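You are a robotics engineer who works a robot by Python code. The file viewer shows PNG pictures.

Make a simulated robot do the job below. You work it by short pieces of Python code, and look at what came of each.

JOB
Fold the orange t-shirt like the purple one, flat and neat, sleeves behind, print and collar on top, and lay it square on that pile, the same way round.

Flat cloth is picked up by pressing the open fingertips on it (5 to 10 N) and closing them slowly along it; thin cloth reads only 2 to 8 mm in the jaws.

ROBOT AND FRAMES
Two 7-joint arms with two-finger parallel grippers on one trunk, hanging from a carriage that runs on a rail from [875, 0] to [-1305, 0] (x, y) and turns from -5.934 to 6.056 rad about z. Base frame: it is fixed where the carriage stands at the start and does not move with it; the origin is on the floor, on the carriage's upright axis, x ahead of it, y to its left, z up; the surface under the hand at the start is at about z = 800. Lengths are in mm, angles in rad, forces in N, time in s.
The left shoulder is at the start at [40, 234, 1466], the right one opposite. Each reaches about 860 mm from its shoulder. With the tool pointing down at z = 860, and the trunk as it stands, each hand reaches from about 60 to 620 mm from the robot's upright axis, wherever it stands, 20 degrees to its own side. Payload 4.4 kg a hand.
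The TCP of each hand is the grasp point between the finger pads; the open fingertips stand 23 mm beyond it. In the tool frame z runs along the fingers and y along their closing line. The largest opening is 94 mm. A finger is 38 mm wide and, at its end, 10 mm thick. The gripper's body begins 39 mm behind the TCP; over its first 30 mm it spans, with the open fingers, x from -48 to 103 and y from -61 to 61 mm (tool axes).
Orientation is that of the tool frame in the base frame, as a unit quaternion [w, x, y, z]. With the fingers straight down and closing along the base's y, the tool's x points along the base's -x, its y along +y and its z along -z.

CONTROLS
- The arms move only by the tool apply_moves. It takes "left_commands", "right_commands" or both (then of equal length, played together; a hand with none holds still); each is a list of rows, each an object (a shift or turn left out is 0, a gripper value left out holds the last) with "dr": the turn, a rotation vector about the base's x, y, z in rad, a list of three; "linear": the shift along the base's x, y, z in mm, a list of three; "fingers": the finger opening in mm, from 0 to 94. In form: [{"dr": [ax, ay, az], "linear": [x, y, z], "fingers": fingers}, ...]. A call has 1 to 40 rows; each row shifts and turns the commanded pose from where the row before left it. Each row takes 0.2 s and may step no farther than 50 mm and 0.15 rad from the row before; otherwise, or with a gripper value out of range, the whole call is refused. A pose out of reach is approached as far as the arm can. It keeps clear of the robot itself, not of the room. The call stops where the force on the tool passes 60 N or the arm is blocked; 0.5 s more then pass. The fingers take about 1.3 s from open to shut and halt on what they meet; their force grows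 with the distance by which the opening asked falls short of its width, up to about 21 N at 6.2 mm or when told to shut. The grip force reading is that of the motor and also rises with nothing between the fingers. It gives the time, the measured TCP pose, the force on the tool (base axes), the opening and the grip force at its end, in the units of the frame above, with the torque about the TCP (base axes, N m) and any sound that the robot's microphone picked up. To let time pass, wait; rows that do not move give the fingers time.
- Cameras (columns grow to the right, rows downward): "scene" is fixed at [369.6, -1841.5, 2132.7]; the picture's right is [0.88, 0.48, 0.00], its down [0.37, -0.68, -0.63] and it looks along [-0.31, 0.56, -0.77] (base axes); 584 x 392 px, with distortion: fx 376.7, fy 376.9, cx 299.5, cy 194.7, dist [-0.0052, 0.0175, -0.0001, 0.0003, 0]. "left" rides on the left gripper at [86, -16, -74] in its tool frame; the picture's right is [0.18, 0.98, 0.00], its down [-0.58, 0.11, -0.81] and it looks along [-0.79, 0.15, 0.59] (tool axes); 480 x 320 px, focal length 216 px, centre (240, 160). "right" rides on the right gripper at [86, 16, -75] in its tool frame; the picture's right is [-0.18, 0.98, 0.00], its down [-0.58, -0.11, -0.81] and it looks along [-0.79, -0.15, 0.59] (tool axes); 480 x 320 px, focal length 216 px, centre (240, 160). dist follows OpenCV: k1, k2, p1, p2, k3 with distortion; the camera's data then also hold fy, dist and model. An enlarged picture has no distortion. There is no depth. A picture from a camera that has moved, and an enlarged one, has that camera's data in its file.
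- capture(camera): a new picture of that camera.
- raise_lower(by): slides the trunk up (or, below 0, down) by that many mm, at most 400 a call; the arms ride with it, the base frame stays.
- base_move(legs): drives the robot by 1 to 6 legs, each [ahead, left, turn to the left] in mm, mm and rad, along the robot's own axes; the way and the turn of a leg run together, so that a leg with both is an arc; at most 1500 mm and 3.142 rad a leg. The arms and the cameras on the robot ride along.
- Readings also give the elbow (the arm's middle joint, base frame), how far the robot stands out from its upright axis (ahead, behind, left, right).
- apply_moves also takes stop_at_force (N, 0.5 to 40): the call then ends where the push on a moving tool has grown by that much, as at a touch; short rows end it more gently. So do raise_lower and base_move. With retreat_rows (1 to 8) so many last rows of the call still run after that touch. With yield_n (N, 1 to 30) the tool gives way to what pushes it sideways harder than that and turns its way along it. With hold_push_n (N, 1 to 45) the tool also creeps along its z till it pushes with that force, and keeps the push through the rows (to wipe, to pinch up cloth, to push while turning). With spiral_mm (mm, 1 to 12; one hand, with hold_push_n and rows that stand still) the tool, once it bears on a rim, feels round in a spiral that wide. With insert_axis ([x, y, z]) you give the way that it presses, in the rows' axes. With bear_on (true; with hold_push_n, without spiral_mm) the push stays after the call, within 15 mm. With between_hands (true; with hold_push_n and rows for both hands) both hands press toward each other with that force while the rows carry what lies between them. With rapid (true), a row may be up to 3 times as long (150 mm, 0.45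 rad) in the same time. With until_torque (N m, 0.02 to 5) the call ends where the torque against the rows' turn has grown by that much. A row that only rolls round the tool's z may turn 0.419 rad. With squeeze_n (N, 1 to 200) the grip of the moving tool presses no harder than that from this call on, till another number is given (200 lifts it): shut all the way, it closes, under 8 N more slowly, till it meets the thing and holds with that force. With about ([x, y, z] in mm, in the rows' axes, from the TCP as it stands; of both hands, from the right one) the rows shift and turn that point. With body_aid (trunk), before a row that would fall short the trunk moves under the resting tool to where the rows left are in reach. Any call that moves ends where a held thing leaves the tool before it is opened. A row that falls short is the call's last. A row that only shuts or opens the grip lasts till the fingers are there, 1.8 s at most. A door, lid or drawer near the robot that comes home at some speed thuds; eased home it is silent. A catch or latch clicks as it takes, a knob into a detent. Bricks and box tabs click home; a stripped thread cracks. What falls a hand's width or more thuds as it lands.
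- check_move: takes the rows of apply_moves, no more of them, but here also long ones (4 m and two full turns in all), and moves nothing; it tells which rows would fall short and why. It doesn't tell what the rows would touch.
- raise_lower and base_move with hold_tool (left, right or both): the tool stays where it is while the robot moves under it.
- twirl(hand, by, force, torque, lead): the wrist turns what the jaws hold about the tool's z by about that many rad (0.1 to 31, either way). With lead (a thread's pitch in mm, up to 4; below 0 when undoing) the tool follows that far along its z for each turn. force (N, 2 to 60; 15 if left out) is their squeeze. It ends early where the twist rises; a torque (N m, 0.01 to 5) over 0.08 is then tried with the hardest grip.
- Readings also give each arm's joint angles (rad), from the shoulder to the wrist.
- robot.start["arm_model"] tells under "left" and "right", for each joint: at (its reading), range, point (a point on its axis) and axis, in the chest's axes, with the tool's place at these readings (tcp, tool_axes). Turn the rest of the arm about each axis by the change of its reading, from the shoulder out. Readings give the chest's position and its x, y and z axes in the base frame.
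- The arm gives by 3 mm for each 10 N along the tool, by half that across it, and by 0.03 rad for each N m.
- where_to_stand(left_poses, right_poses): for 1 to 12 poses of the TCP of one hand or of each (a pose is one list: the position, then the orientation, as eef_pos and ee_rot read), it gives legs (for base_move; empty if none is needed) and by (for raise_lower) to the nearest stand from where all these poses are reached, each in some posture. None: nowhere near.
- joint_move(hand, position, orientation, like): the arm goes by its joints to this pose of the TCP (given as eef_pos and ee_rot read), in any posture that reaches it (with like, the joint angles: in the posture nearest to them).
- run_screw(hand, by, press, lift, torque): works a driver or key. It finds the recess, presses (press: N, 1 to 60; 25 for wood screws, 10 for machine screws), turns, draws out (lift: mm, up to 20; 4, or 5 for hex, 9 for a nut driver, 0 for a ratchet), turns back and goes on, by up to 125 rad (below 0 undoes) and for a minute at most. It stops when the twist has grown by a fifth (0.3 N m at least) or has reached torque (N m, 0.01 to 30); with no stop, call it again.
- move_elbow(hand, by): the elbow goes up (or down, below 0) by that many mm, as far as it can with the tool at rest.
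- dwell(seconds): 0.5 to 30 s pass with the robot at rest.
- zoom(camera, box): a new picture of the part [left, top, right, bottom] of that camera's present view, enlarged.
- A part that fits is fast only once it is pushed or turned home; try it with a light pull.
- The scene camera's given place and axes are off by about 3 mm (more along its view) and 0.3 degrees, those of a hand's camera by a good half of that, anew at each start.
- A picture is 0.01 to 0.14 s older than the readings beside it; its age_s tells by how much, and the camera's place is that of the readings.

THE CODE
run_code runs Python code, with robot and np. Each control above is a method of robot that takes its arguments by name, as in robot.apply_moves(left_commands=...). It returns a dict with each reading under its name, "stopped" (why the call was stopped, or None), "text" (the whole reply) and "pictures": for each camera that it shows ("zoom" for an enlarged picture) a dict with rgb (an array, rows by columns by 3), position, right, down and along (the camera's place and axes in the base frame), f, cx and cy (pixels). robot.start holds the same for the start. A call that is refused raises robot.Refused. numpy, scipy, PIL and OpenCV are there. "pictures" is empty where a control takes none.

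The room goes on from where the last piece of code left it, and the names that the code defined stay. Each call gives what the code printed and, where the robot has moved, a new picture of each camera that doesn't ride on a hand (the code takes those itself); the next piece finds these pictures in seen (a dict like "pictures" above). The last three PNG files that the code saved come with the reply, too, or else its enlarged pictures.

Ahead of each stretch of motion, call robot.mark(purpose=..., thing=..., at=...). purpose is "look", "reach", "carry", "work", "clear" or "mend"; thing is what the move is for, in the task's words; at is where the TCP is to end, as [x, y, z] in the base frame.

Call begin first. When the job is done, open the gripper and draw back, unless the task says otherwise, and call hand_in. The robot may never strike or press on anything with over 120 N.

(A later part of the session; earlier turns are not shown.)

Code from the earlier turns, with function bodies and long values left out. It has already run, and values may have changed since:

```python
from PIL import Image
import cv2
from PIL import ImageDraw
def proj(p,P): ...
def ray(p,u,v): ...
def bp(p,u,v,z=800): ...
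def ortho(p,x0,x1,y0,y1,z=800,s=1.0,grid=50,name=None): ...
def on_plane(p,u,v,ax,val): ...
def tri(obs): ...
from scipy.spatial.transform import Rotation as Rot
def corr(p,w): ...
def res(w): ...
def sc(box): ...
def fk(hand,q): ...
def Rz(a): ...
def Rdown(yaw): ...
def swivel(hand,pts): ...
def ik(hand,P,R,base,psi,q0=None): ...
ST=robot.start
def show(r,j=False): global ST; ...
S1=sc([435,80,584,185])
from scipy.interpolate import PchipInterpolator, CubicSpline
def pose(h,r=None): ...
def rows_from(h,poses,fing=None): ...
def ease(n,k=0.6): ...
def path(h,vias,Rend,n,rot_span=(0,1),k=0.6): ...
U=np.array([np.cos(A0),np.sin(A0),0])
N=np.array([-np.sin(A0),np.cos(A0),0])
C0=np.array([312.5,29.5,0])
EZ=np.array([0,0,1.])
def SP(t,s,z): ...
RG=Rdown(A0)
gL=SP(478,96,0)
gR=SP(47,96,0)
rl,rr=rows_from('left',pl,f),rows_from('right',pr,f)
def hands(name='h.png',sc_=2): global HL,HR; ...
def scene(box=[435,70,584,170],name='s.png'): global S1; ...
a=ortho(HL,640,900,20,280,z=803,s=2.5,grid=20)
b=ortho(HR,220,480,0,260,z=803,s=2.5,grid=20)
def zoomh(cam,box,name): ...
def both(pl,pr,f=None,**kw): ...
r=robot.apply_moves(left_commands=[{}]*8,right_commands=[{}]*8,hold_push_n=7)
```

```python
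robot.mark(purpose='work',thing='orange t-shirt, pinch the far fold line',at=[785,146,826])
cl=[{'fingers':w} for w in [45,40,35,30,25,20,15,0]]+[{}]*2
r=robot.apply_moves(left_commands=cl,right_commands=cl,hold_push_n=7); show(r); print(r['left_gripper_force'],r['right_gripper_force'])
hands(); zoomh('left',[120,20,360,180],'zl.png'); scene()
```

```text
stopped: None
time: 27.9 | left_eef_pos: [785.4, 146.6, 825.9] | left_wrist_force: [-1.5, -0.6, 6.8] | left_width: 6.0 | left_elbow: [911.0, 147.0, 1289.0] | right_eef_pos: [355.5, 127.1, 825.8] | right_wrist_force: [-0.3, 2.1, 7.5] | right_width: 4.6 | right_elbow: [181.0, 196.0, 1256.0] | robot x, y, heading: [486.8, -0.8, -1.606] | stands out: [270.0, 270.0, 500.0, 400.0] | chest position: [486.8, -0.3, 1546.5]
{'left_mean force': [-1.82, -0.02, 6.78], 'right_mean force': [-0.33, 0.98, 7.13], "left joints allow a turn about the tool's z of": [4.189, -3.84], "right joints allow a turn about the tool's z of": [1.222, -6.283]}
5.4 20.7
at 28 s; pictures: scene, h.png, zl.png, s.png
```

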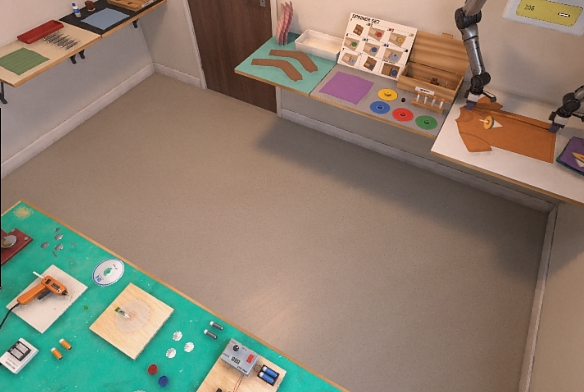

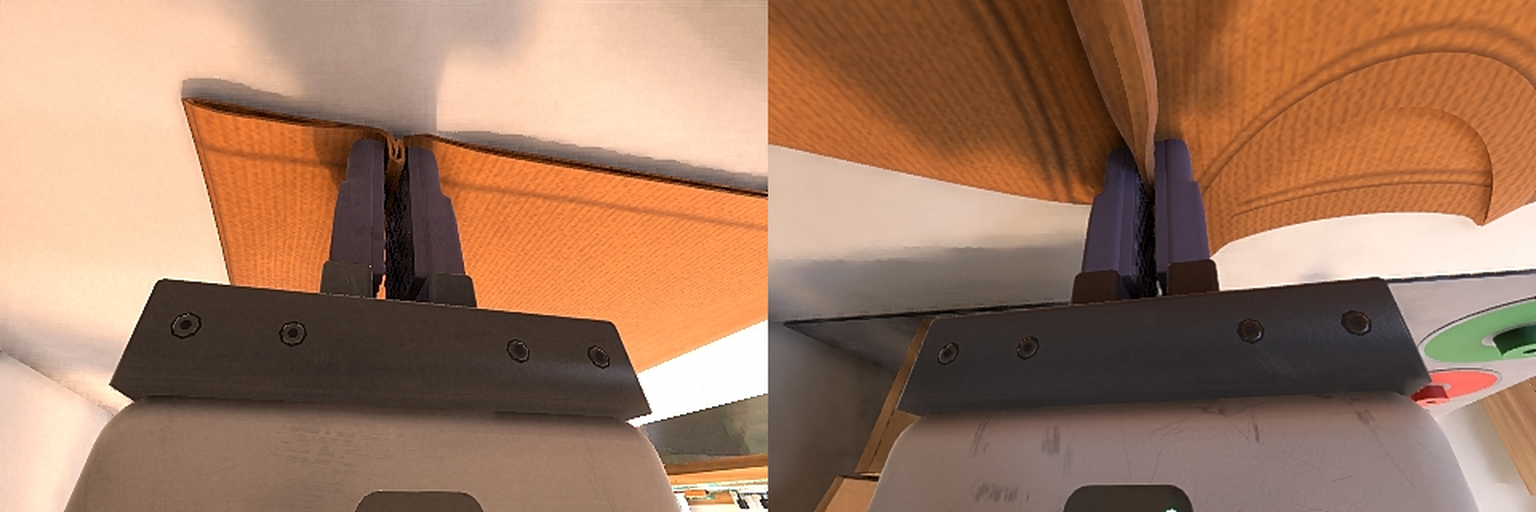

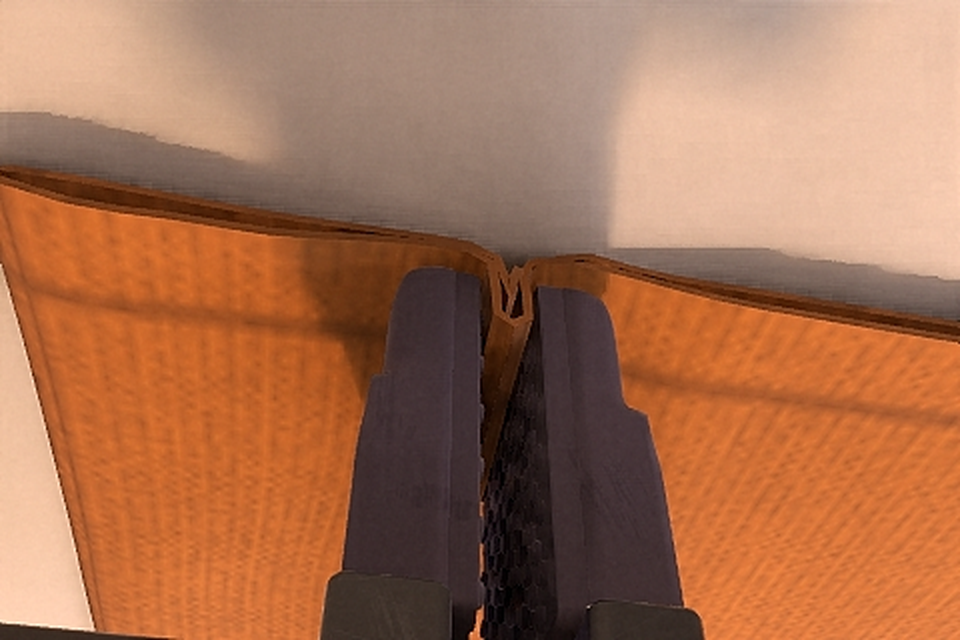

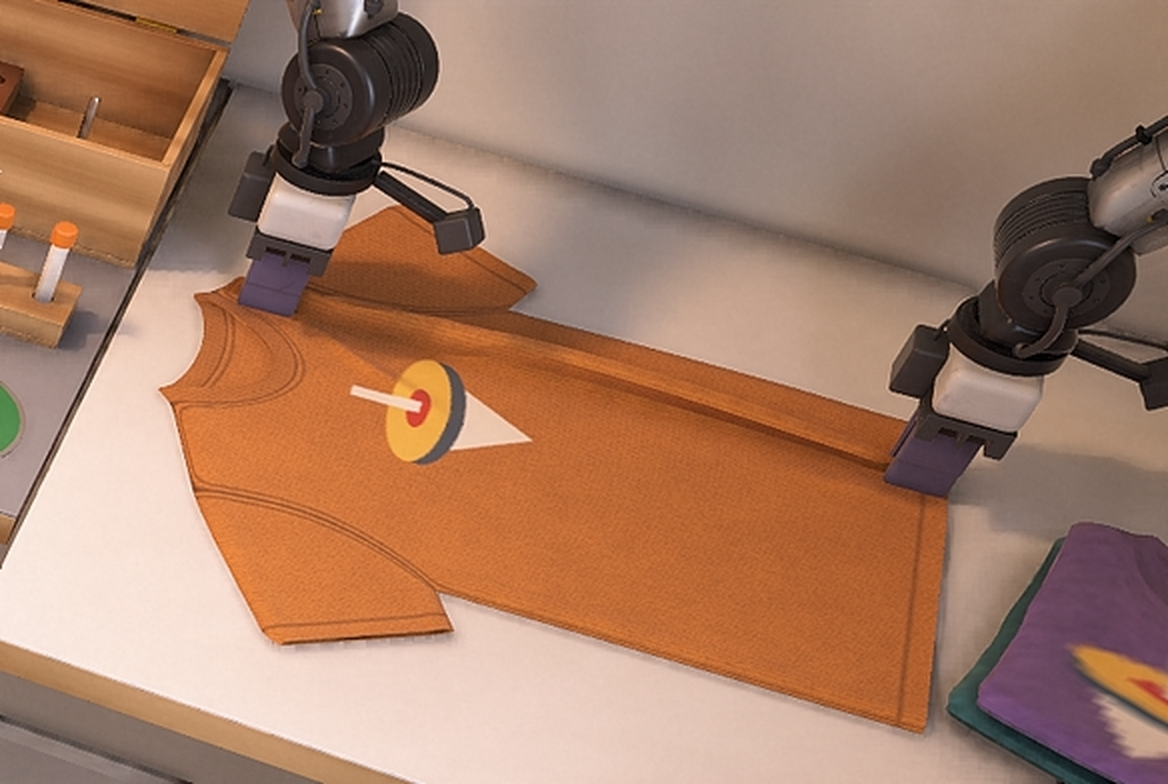

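```python
def toTS(P): d=np.asarray(P)-C0; return np.array([d@U,d@N])
ortho(S1,280,900,-280,340,z=803,s=1.8,name='o.png')
print('hem +y corner',toTS(bp(HL,184/1.6,99/1.6,803)), 'hem -y',toTS(bp(S1,925/2,733/2,803)))
r=robot.capture(camera='left'); print(r['text'])
zoomh('left',[200,60,300,127],'zl.png'); zoomh('right',[160,20,320,127],'zr.png')
```

```text
hem +y corner [499.95 159.64] hem -y [ 501.33 -159.95]
taken
at 28 s; pictures: o.png, zl.png, zr.png
```

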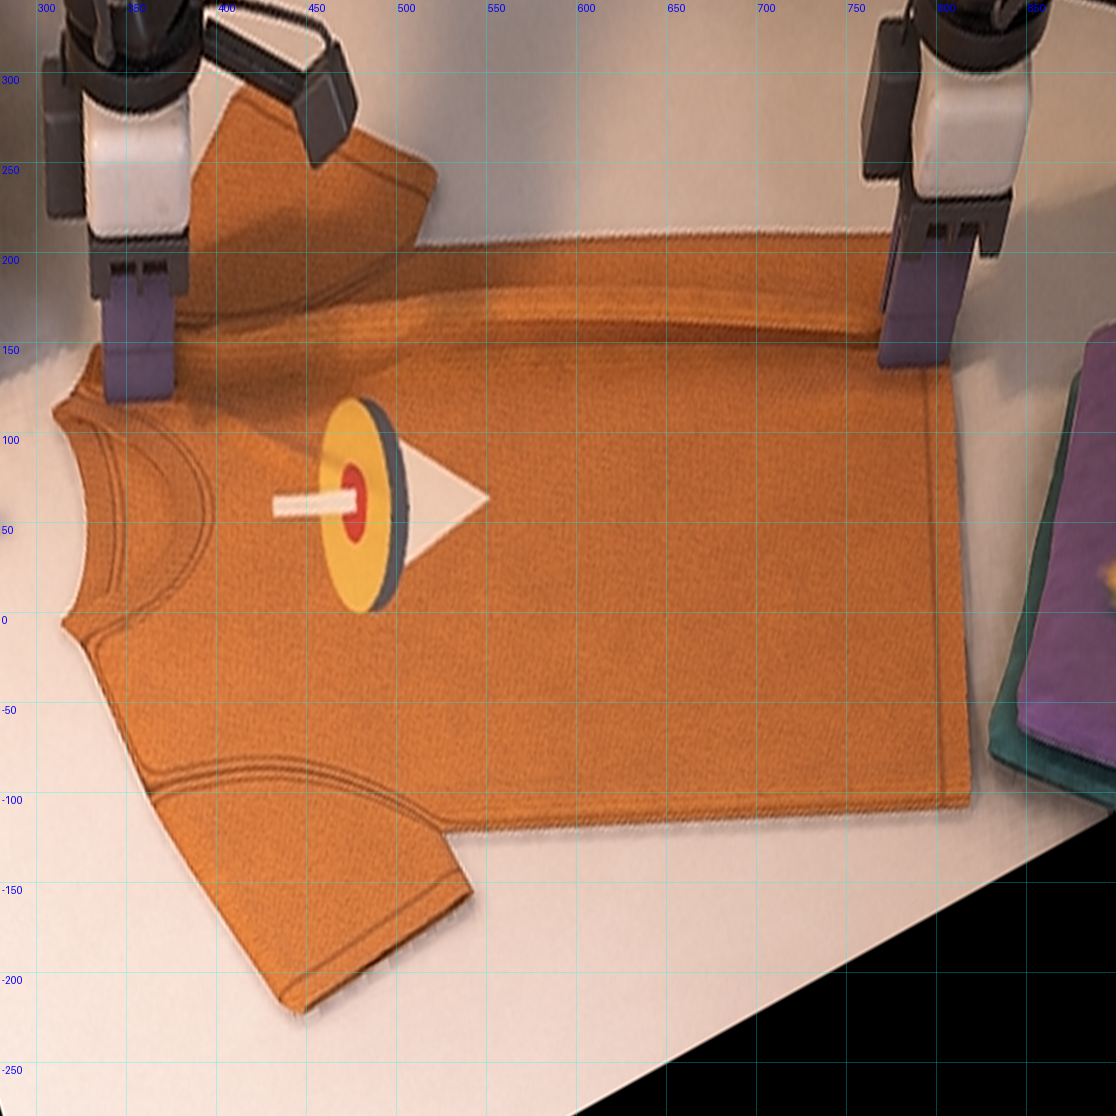

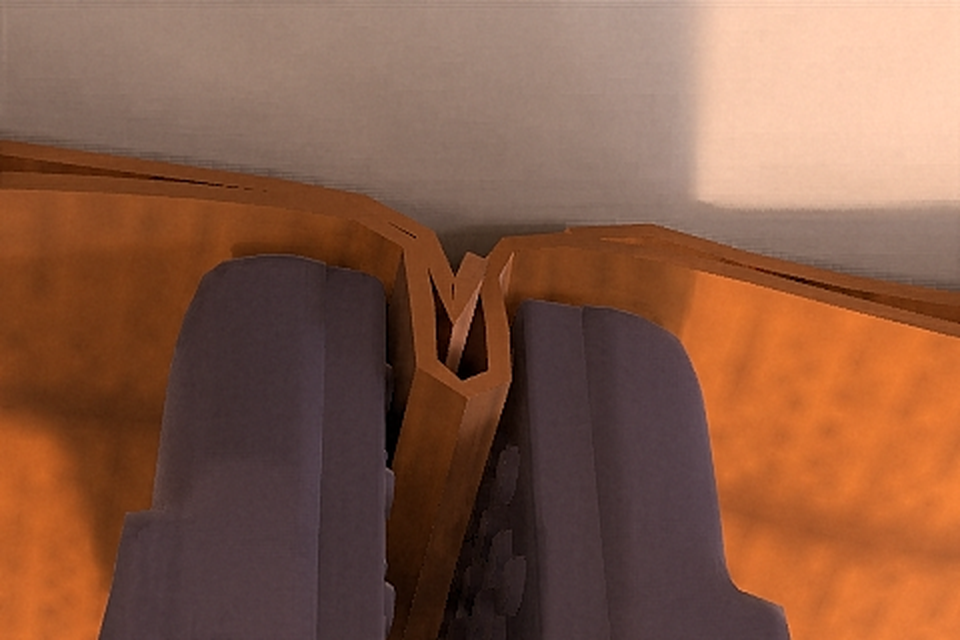

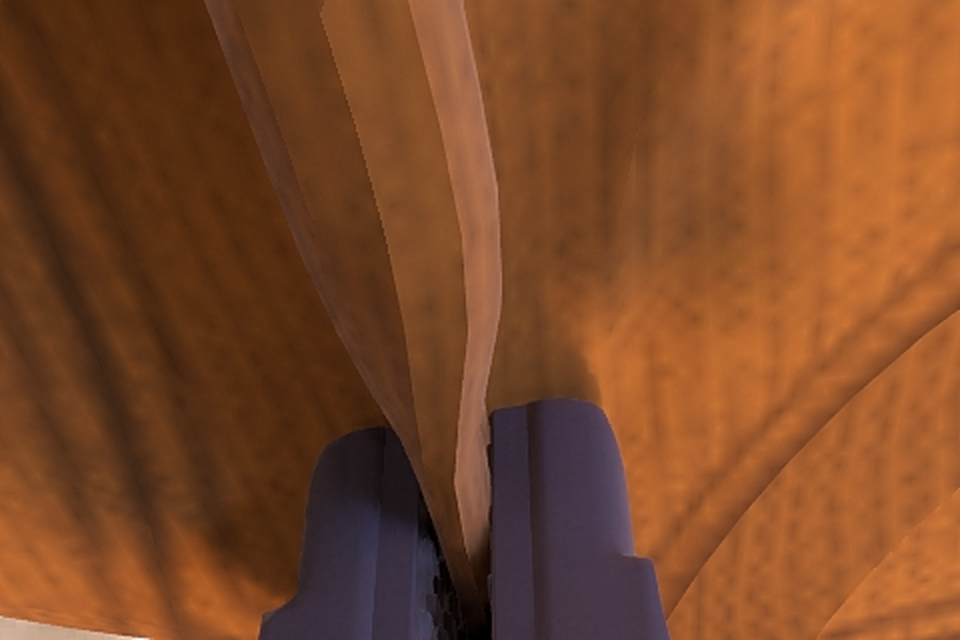

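```python
def Rtilt(a): # a>0: hand body leans toward +N (fingertips point toward -N)
    return Rot.from_rotvec(-U*a).as_matrix()@RG
def tip2tcp(t,s,h,a=0):
    return SP(t,s,800+h)-23*Rtilt(a)[:,2]
def curve(keys,n,k=0.6):
    K=np.array(keys,float); d=np.r_[0,np.cumsum(np.linalg.norm(np.diff(K[:,:2],axis=0),axis=1)+30*np.abs(np.diff(K[:,2]))+1e-6)]; d/=d[-1]
    return PchipInterpolator(d,K)(ease(n,k))
def duo(keys,n,k=0.6):
    # keys: s,h,tilt,tL,tR
    c=curve(keys,n,k)
    return [(tip2tcp(x[3],x[0],x[1],x[2]),Rtilt(x[2])) for x in c],[(tip2tcp(x[4],x[0],x[1],x[2]),Rtilt(x[2])) for x in c]
pl,pr=duo([[96,3,0,477.5,47],[90,22,0,478,46],[30,95,0,478.5,44.5],[-55,190,0,478.5,44.5]],14)
print(robot.check_move(left_commands=rows_from('left',pl),right_commands=rows_from('right',pr))['text'])
robot.mark(purpose='work',thing='orange t-shirt, lift far side to fold it under',at=pl[-1][0].round().tolist())
r=both(pl,pr,[0]*14); print(r['left_gripper_force'],r['right_gripper_force'])
hands(); scene([435,50,584,170])
```

```text
every row is in reach
stopped: None
time: 31.2 | left_eef_pos: [792.9, -4.5, 1010.5] | left_wrist_force: [-1.7, 1.3, 0.1] | left_width: 5.3 | left_elbow: [1038.0, 62.0, 1380.0] | right_eef_pos: [358.9, -23.3, 1012.4] | right_wrist_force: [0.5, 0.0, 0.2] | right_width: 4.3 | right_elbow: [130.0, 190.0, 1268.1] | robot x, y, heading: [486.8, -0.8, -1.606] | stands out: [270.0, 260.0, 630.0, 440.0] | chest position: [486.7, -0.4, 1546.5]
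{"left joints allow a turn about the tool's z of": [3.665, -3.84], "right joints allow a turn about the tool's z of": [1.396, -6.283]}
3.8 20.9
at 32 s; pictures: scene, h.png, s.png
```

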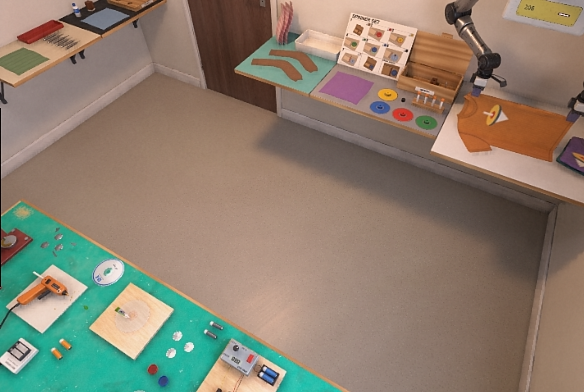

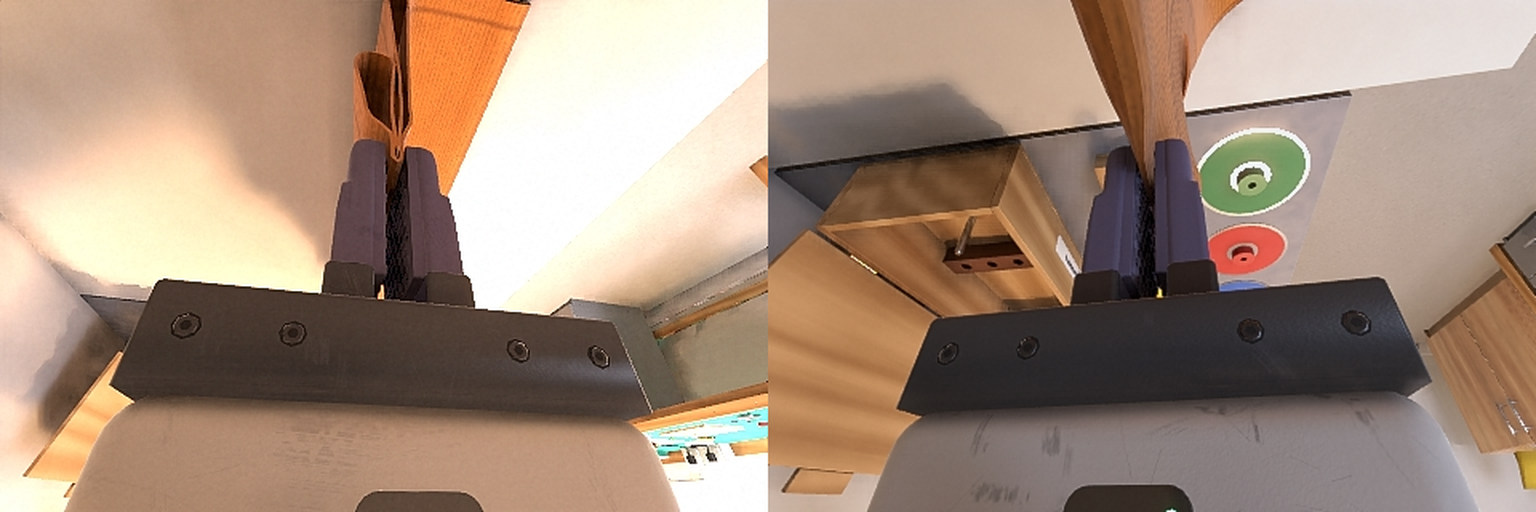

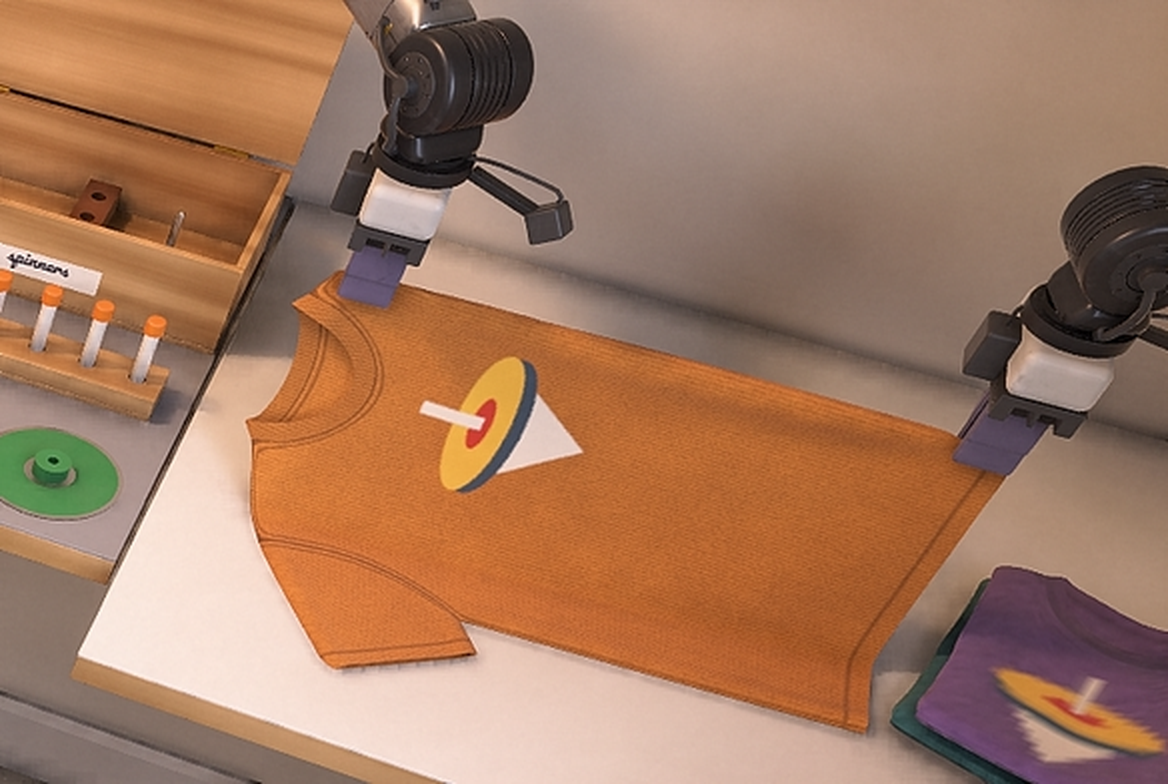

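```python
print('hem -y',toTS(bp(S1,866/2,733/2,803)))
pl,pr=duo([[-55,190,0,478.5,44.5],[-45,168,0.05,478.5,44.5],[-20,150,0.15,478.5,44.5],[15,105,0.33,478.5,44.5],[42,68,0.48,478.5,44.5],[68,54,0.55,478.5,44.5]],16,0.4)
print(robot.check_move(left_commands=rows_from('left',pl),right_commands=rows_from('right',pr))['text'])
robot.mark(purpose='work',thing='orange t-shirt, lay far side under the body',at=tip2tcp(478.5,110,9,0.6).round().tolist())
r=both(pl,pr); print(r['left_gripper_force'],r['right_gripper_force'])
hands(); scene([435,50,584,170]); zoomh('left',[120,0,360,160],'zl.png')
```

```text
hem -y [ 496.34 -152.65]
right hand would fall short: row 13, 14, 15, 16 (row 13: joint 7 at its end (1 is at the shoulder); short by 6.0 mm and 0.017 rad; another posture of the arm reaches the last pose; with body_aid the robot looks for a place from which the rows are in reach)
stopped: None
time: 35.5 | left_eef_pos: [787.7, 103.2, 888.0] | left_wrist_force: [-1.5, 2.0, -0.7] | left_width: 5.3 | left_elbow: [915.0, 190.0, 1331.0] | right_eef_pos: [355.2, 82.1, 890.7] | right_wrist_force: [0.0, 0.6, -1.9] | right_width: 4.3 | right_elbow: [277.0, 274.0, 1330.0] | robot x, y, heading: [486.8, -0.8, -1.606] | stands out: [270.0, 340.0, 500.0, 290.0] | chest position: [486.8, -0.4, 1546.3]
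{'right hand out of reach, approached as far as the arm can': 'row 13 (row 13: joint 7 at its end (1 is at the shoulder); short by 6.0 mm and 0.017 rad)', "left joints allow a turn about the tool's z of": [3.665, -2.269], "right joints allow a turn about the tool's z of": [0.0, -6.283]}
3.2 21.5
at 36 s; pictures: scene, h.png, s.png, zl.png
```

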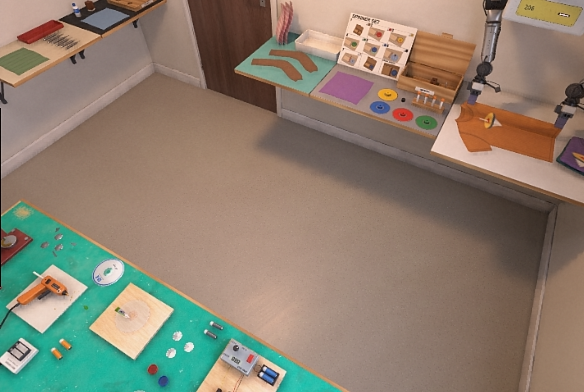

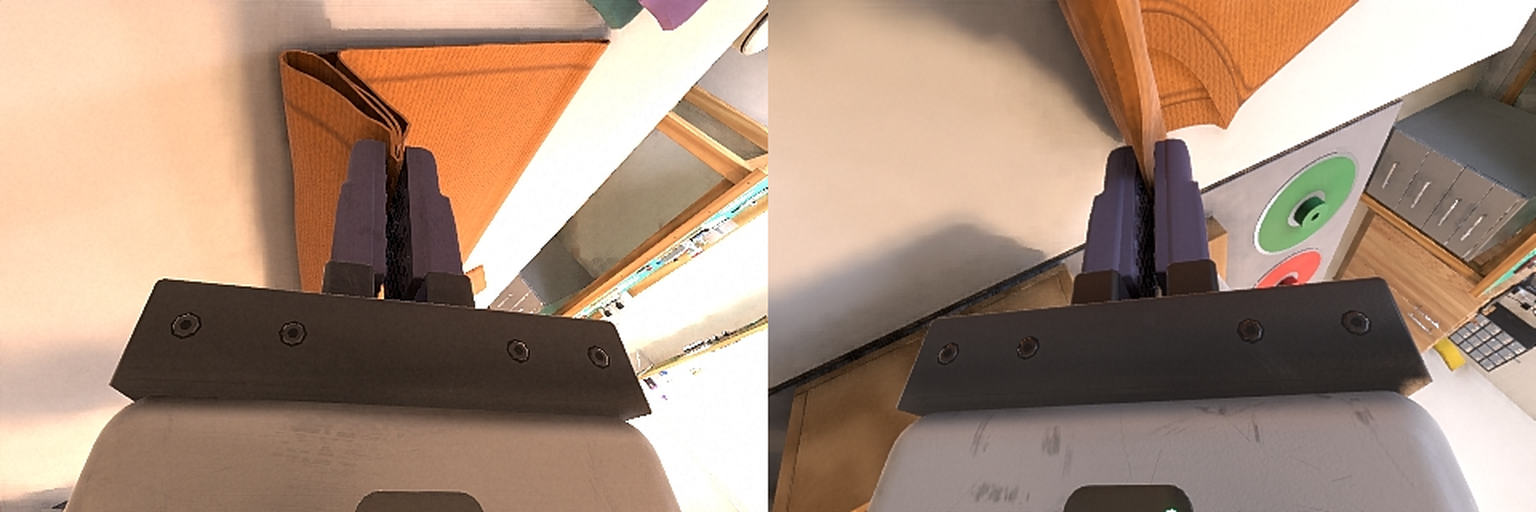

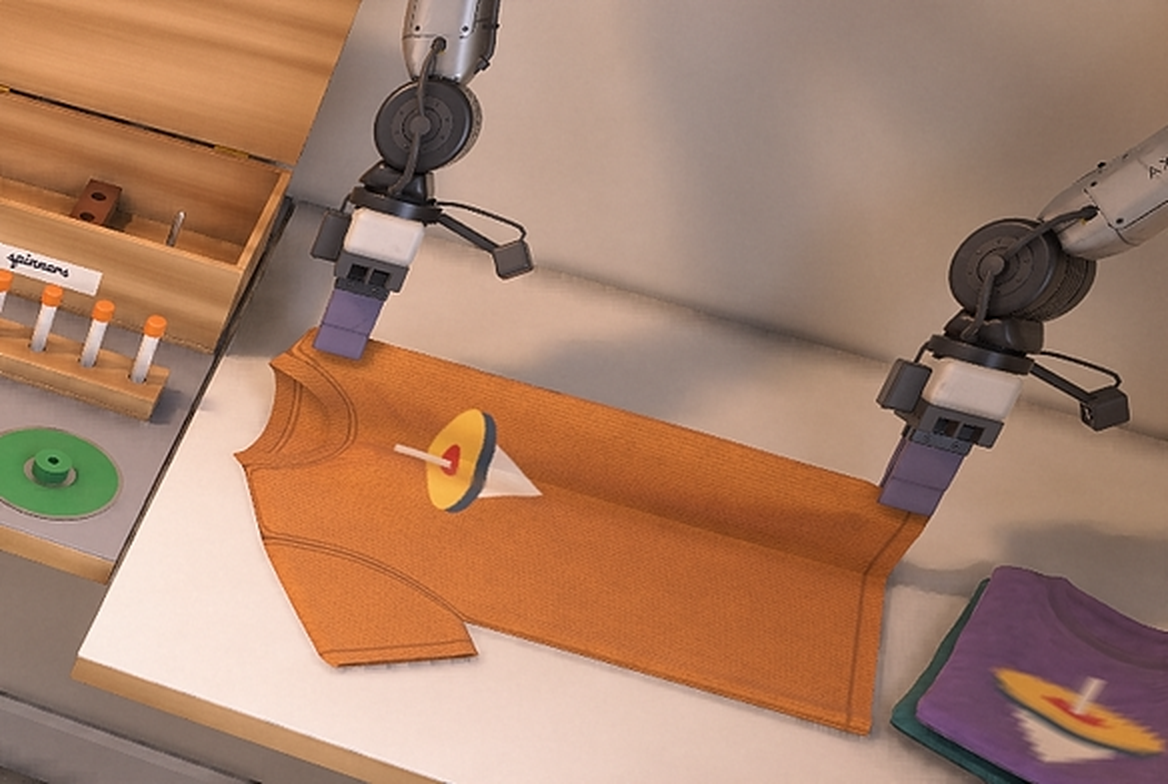

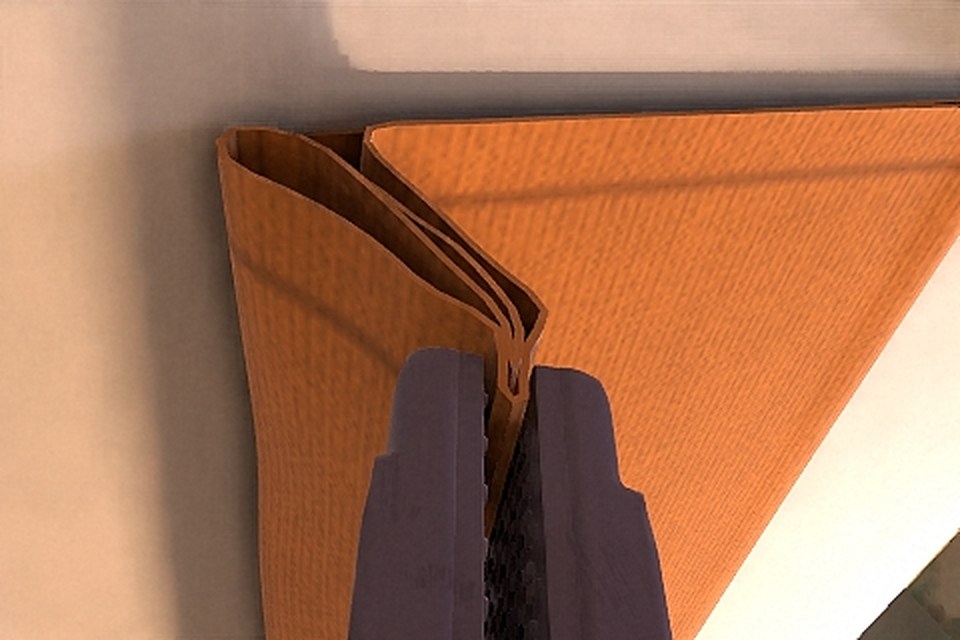

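```python
print(ST['right_joint angles'],ST['left_joint angles'])
def section(p,O,A,a0,a1,h0,h1,s=5,name='sec.png',grid=10):
    aa=np.arange(a0,a1,1/s); hh=np.arange(h1,h0,-1/s); AA,HH=np.meshgrid(aa,hh)
    P=np.array(O)+AA[...,None]*A+HH[...,None]*EZ
    uv=np.nan_to_num(proj(p,P),nan=-99).astype(np.float32)
    I=Image.fromarray(cv2.remap(p['rgb'],uv[...,0],uv[...,1],cv2.INTER_CUBIC)); d=ImageDraw.Draw(I,'RGBA')
    for a in range(int(np.ceil(a0/grid))*grid,int(a1),grid):
        d.line([((a-a0)*s,0),((a-a0)*s,I.size[1])],fill=(0,255,255,60)); d.text(((a-a0)*s+2,2),str(a),fill=(0,0,255,255))
    for h in range(int(np.ceil(h0/grid))*grid,int(h1),grid):
        d.line([(0,(h1-h)*s),(I.size[0],(h1-h)*s)],fill=(0,255,255,60)); d.text((2,(h1-h)*s+2),str(h),fill=(0,0,255,255))
    I.save(name); return I
zz=robot.zoom(camera='left',box=[150,0,330,120])['pictures']['zoom']
section(zz,SP(499,0,800),N,-20,120,-10,100,s=6)
def state(h):
    p,R=pose(h); tip=p+23*R[:,2]; ts=toTS(tip); return np.r_[ts[1],tip[2]-800,np.arcsin(-R[:,2]@N),ts[0]]
print(state('left'),state('right'))
def solo(h,keys,n,k=0.4):
    c=curve([state(h)]+keys,n,k); return [(tip2tcp(x[3],x[0],x[1],x[2]),Rtilt(x[2])) for x in c]
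for a in [0.45,0.35,0.25,0.15,0.05]:
    pr=solo('right',[[70,55,(a+0.4)/2,44.5],[95,27,a,44.5],[110,9,a,44.5]],9)
    print(a,robot.check_move(right_commands=rows_from('right',pr))['text'])
pl=solo('left',[[70,55,0.5,478.5],[95,27,0.5,478.5],[110,9,0.5,478.5]],9)
print(robot.check_move(left_commands=rows_from('left',pl))['text'])
```

```text
[-1.038, -0.021, -0.244, 1.511, -1.52, -0.213, 3.011] [-0.923, 0.572, -0.679, 1.449, -1.464, -0.62, 0.627]
[ 42.17  67.66   0.49 478.08] [40.39 70.13  0.46 44.89]
0.45 right hand would fall short: row 2, 3, 4, 5, 6, 7, 8, 9 (row 2: joint 7 at its end (1 is at the shoulder); short by 4.0 mm and 0.0 rad; another posture of the arm reaches the last pose; with body_aid the robot looks for a place from which the rows are in reach)
0.35 right hand would fall short: row 6, 7, 8, 9 (row 6: joint 7 at its end (1 is at the shoulder); short by 10.0 mm and 0.0 rad; another posture of the arm reaches the last pose; with body_aid the robot looks for a place from which the rows are in reach)
0.25 every row is in reach
0.15 every row is in reach
0.05 every row is in reach
every row is in reach
at 36 s; pictures: scene, sec.png
```

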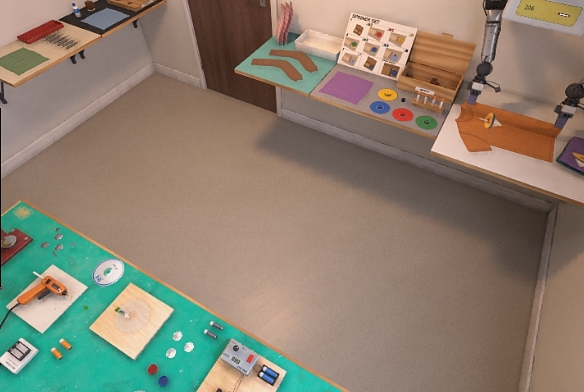

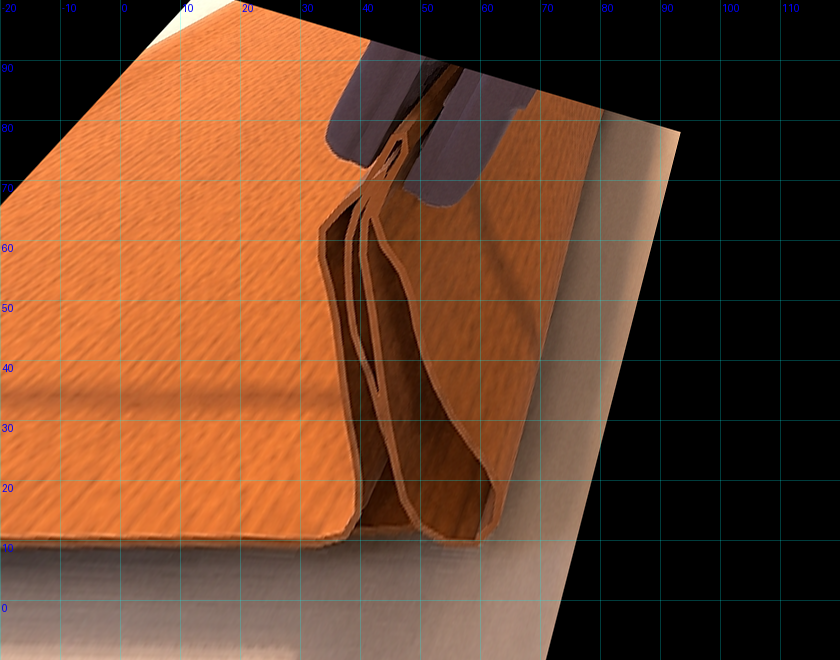

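```python
def go(pl,pr,f=None,**kw):
    t=robot.check_move(left_commands=rows_from('left',pl),right_commands=rows_from('right',pr))['text']
    if 'every row is in reach' not in t: print('NOT MOVED:',t); return None
    return both(pl,pr,f,**kw)
pr=solo('right',[[75,59,0.3,44.5],[103,31,0.22,44.5],[121,9,0.2,44.5]],10)
pl=solo('left',[[75,58,0.5,478.5],[103,31,0.5,478.5],[121,10,0.5,478.5]],10)
r=go(pl,pr)
hands(); scene([435,70,584,170]); zz=zoomh('left',[150,20,390,180],'zl.png')
```

```text
stopped: None
time: 38.3 | left_eef_pos: [784.6, 181.6, 830.6] | left_wrist_force: [-1.7, 0.6, 0.5] | left_width: 5.3 | left_elbow: [860.0, 176.0, 1279.0] | right_eef_pos: [351.2, 155.5, 832.3] | right_wrist_force: [0.5, -0.2, 0.5] | right_width: 4.3 | right_elbow: [282.0, 254.0, 1304.0] | robot x, y, heading: [486.8, -0.8, -1.606] | stands out: [270.0, 340.0, 450.0, 290.0] | chest position: [486.7, -0.5, 1545.8]
{"left joints allow a turn about the tool's z of": [4.538, -1.745], "right joints allow a turn about the tool's z of": [1.047, -6.283]}
at 38 s; pictures: scene, h.png, s.png, zl.png
```

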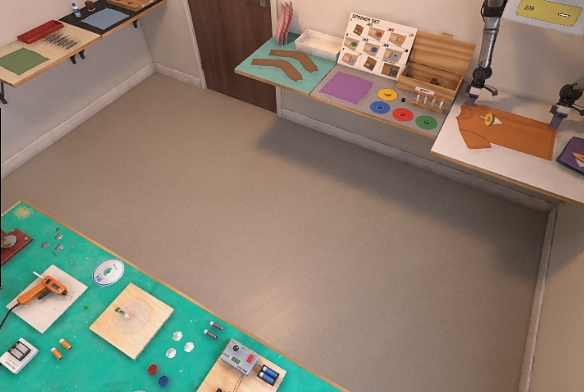

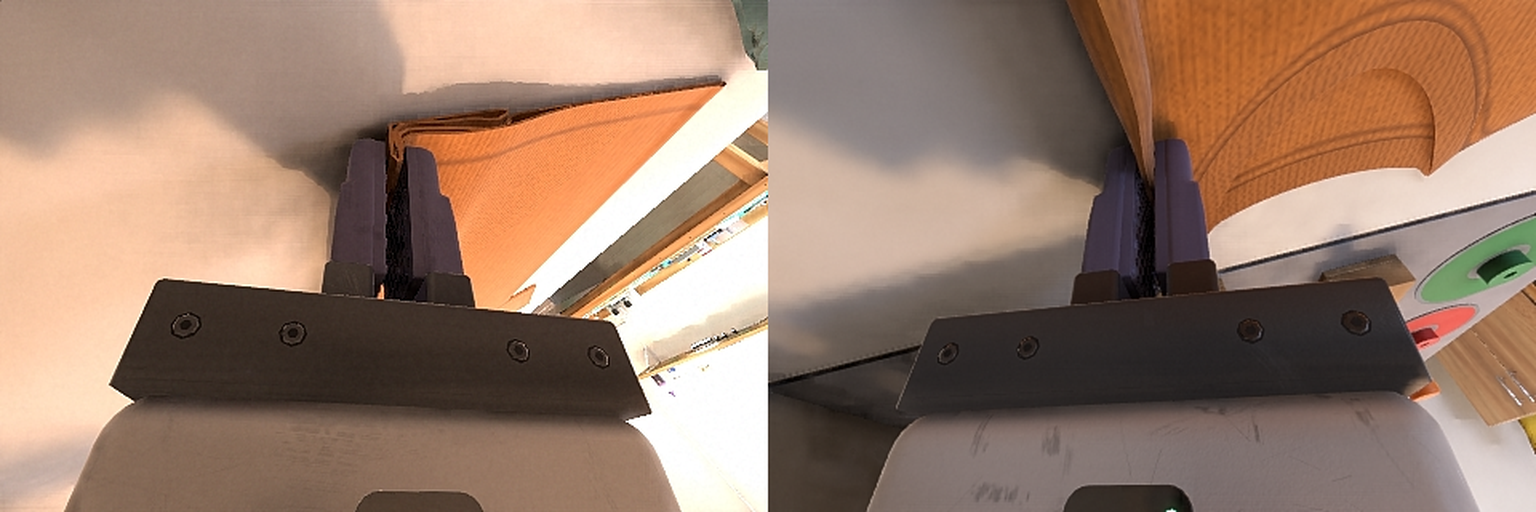

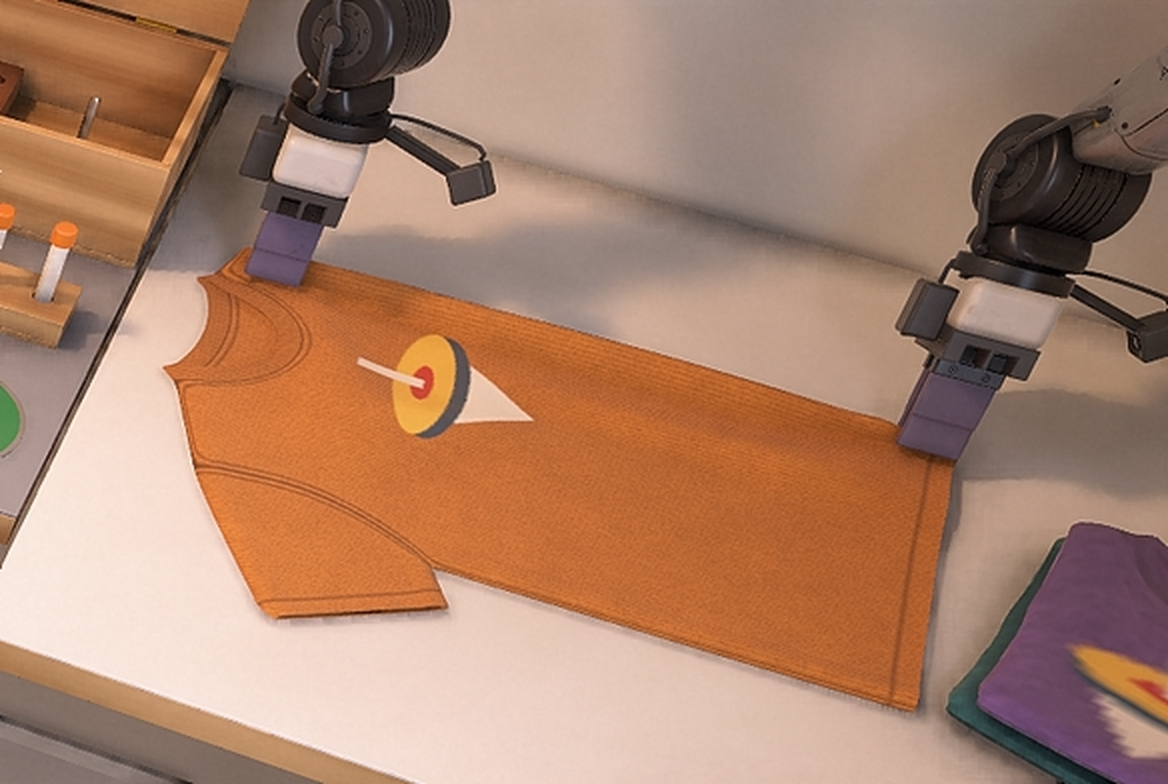

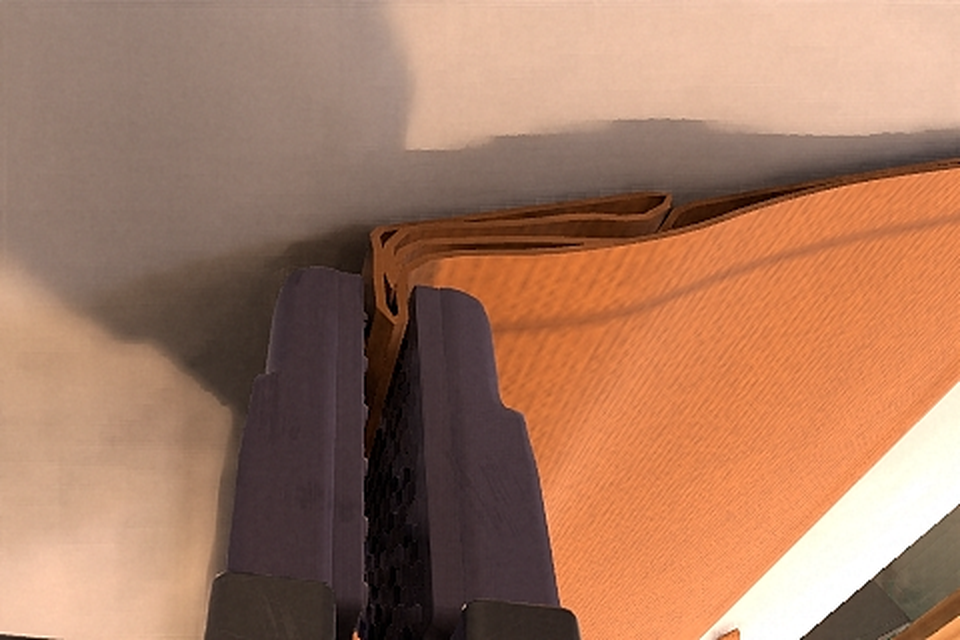

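```python
robot.mark(purpose='clear',thing='orange t-shirt, far fold',at=tip2tcp(478.5,90,70,0).round().tolist())
r=robot.apply_moves(left_commands=[{'fingers':15}],right_commands=[{'fingers':17}]); show(r)
pl=solo('left',[[133,16,0.45,478.5],[142,32,0.35,478.5],[125,60,0.15,478],[40,70,0,478]],11,0.5)
pr=solo('right',[[133,15,0.17,44.5],[142,32,0.1,45],[125,60,0.03,46],[40,70,0,47]],11,0.5)
r=go(pl,pr,[None,None,None,25,35,45,56,56,56,56,56])
hands(); scene([435,70,584,170]); ortho(S1,280,900,-240,260,z=805,s=1.9,name='o.png')
```

```text
stopped: None
time: 39.1 | left_eef_pos: [784.7, 181.7, 830.6] | left_wrist_force: [-1.4, 0.9, -0.3] | left_width: 15.4 | left_elbow: [860.0, 176.0, 1279.0] | right_eef_pos: [351.1, 155.6, 832.3] | right_wrist_force: [-0.2, 0.3, -0.8] | right_width: 17.3 | right_elbow: [282.0, 254.0, 1304.0] | robot x, y, heading: [486.8, -0.8, -1.606] | stands out: [270.0, 340.0, 450.0, 290.0] | chest position: [486.7, -0.4, 1545.8]
{'left_mean force': [-1.61, 0.65, 0.07], 'right_mean force': [0.25, -0.2, 0.04], "left joints allow a turn about the tool's z of": [4.538, -1.745], "right joints allow a turn about the tool's z of": [1.047, -6.283]}
stopped: None
time: 41.8 | left_eef_pos: [788.6, 90.8, 892.5] | left_wrist_force: [-1.0, 1.3, 1.3] | left_width: 55.7 | left_elbow: [970.0, 121.0, 1324.9] | right_eef_pos: [357.0, 72.0, 893.2] | right_wrist_force: [-1.1, 2.0, 0.8] | right_width: 55.7 | right_elbow: [203.0, 238.0, 1291.0] | robot x, y, heading: [486.8, -0.8, -1.606] | stands out: [270.0, 310.0, 560.0, 360.0] | chest position: [486.7, -0.4, 1547.0]
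{"left joints allow a turn about the tool's z of": [4.014, -3.665], "right joints allow a turn about the tool's z of": [1.222, -6.283]}
at 42 s; pictures: scene, h.png, s.png, o.png
```

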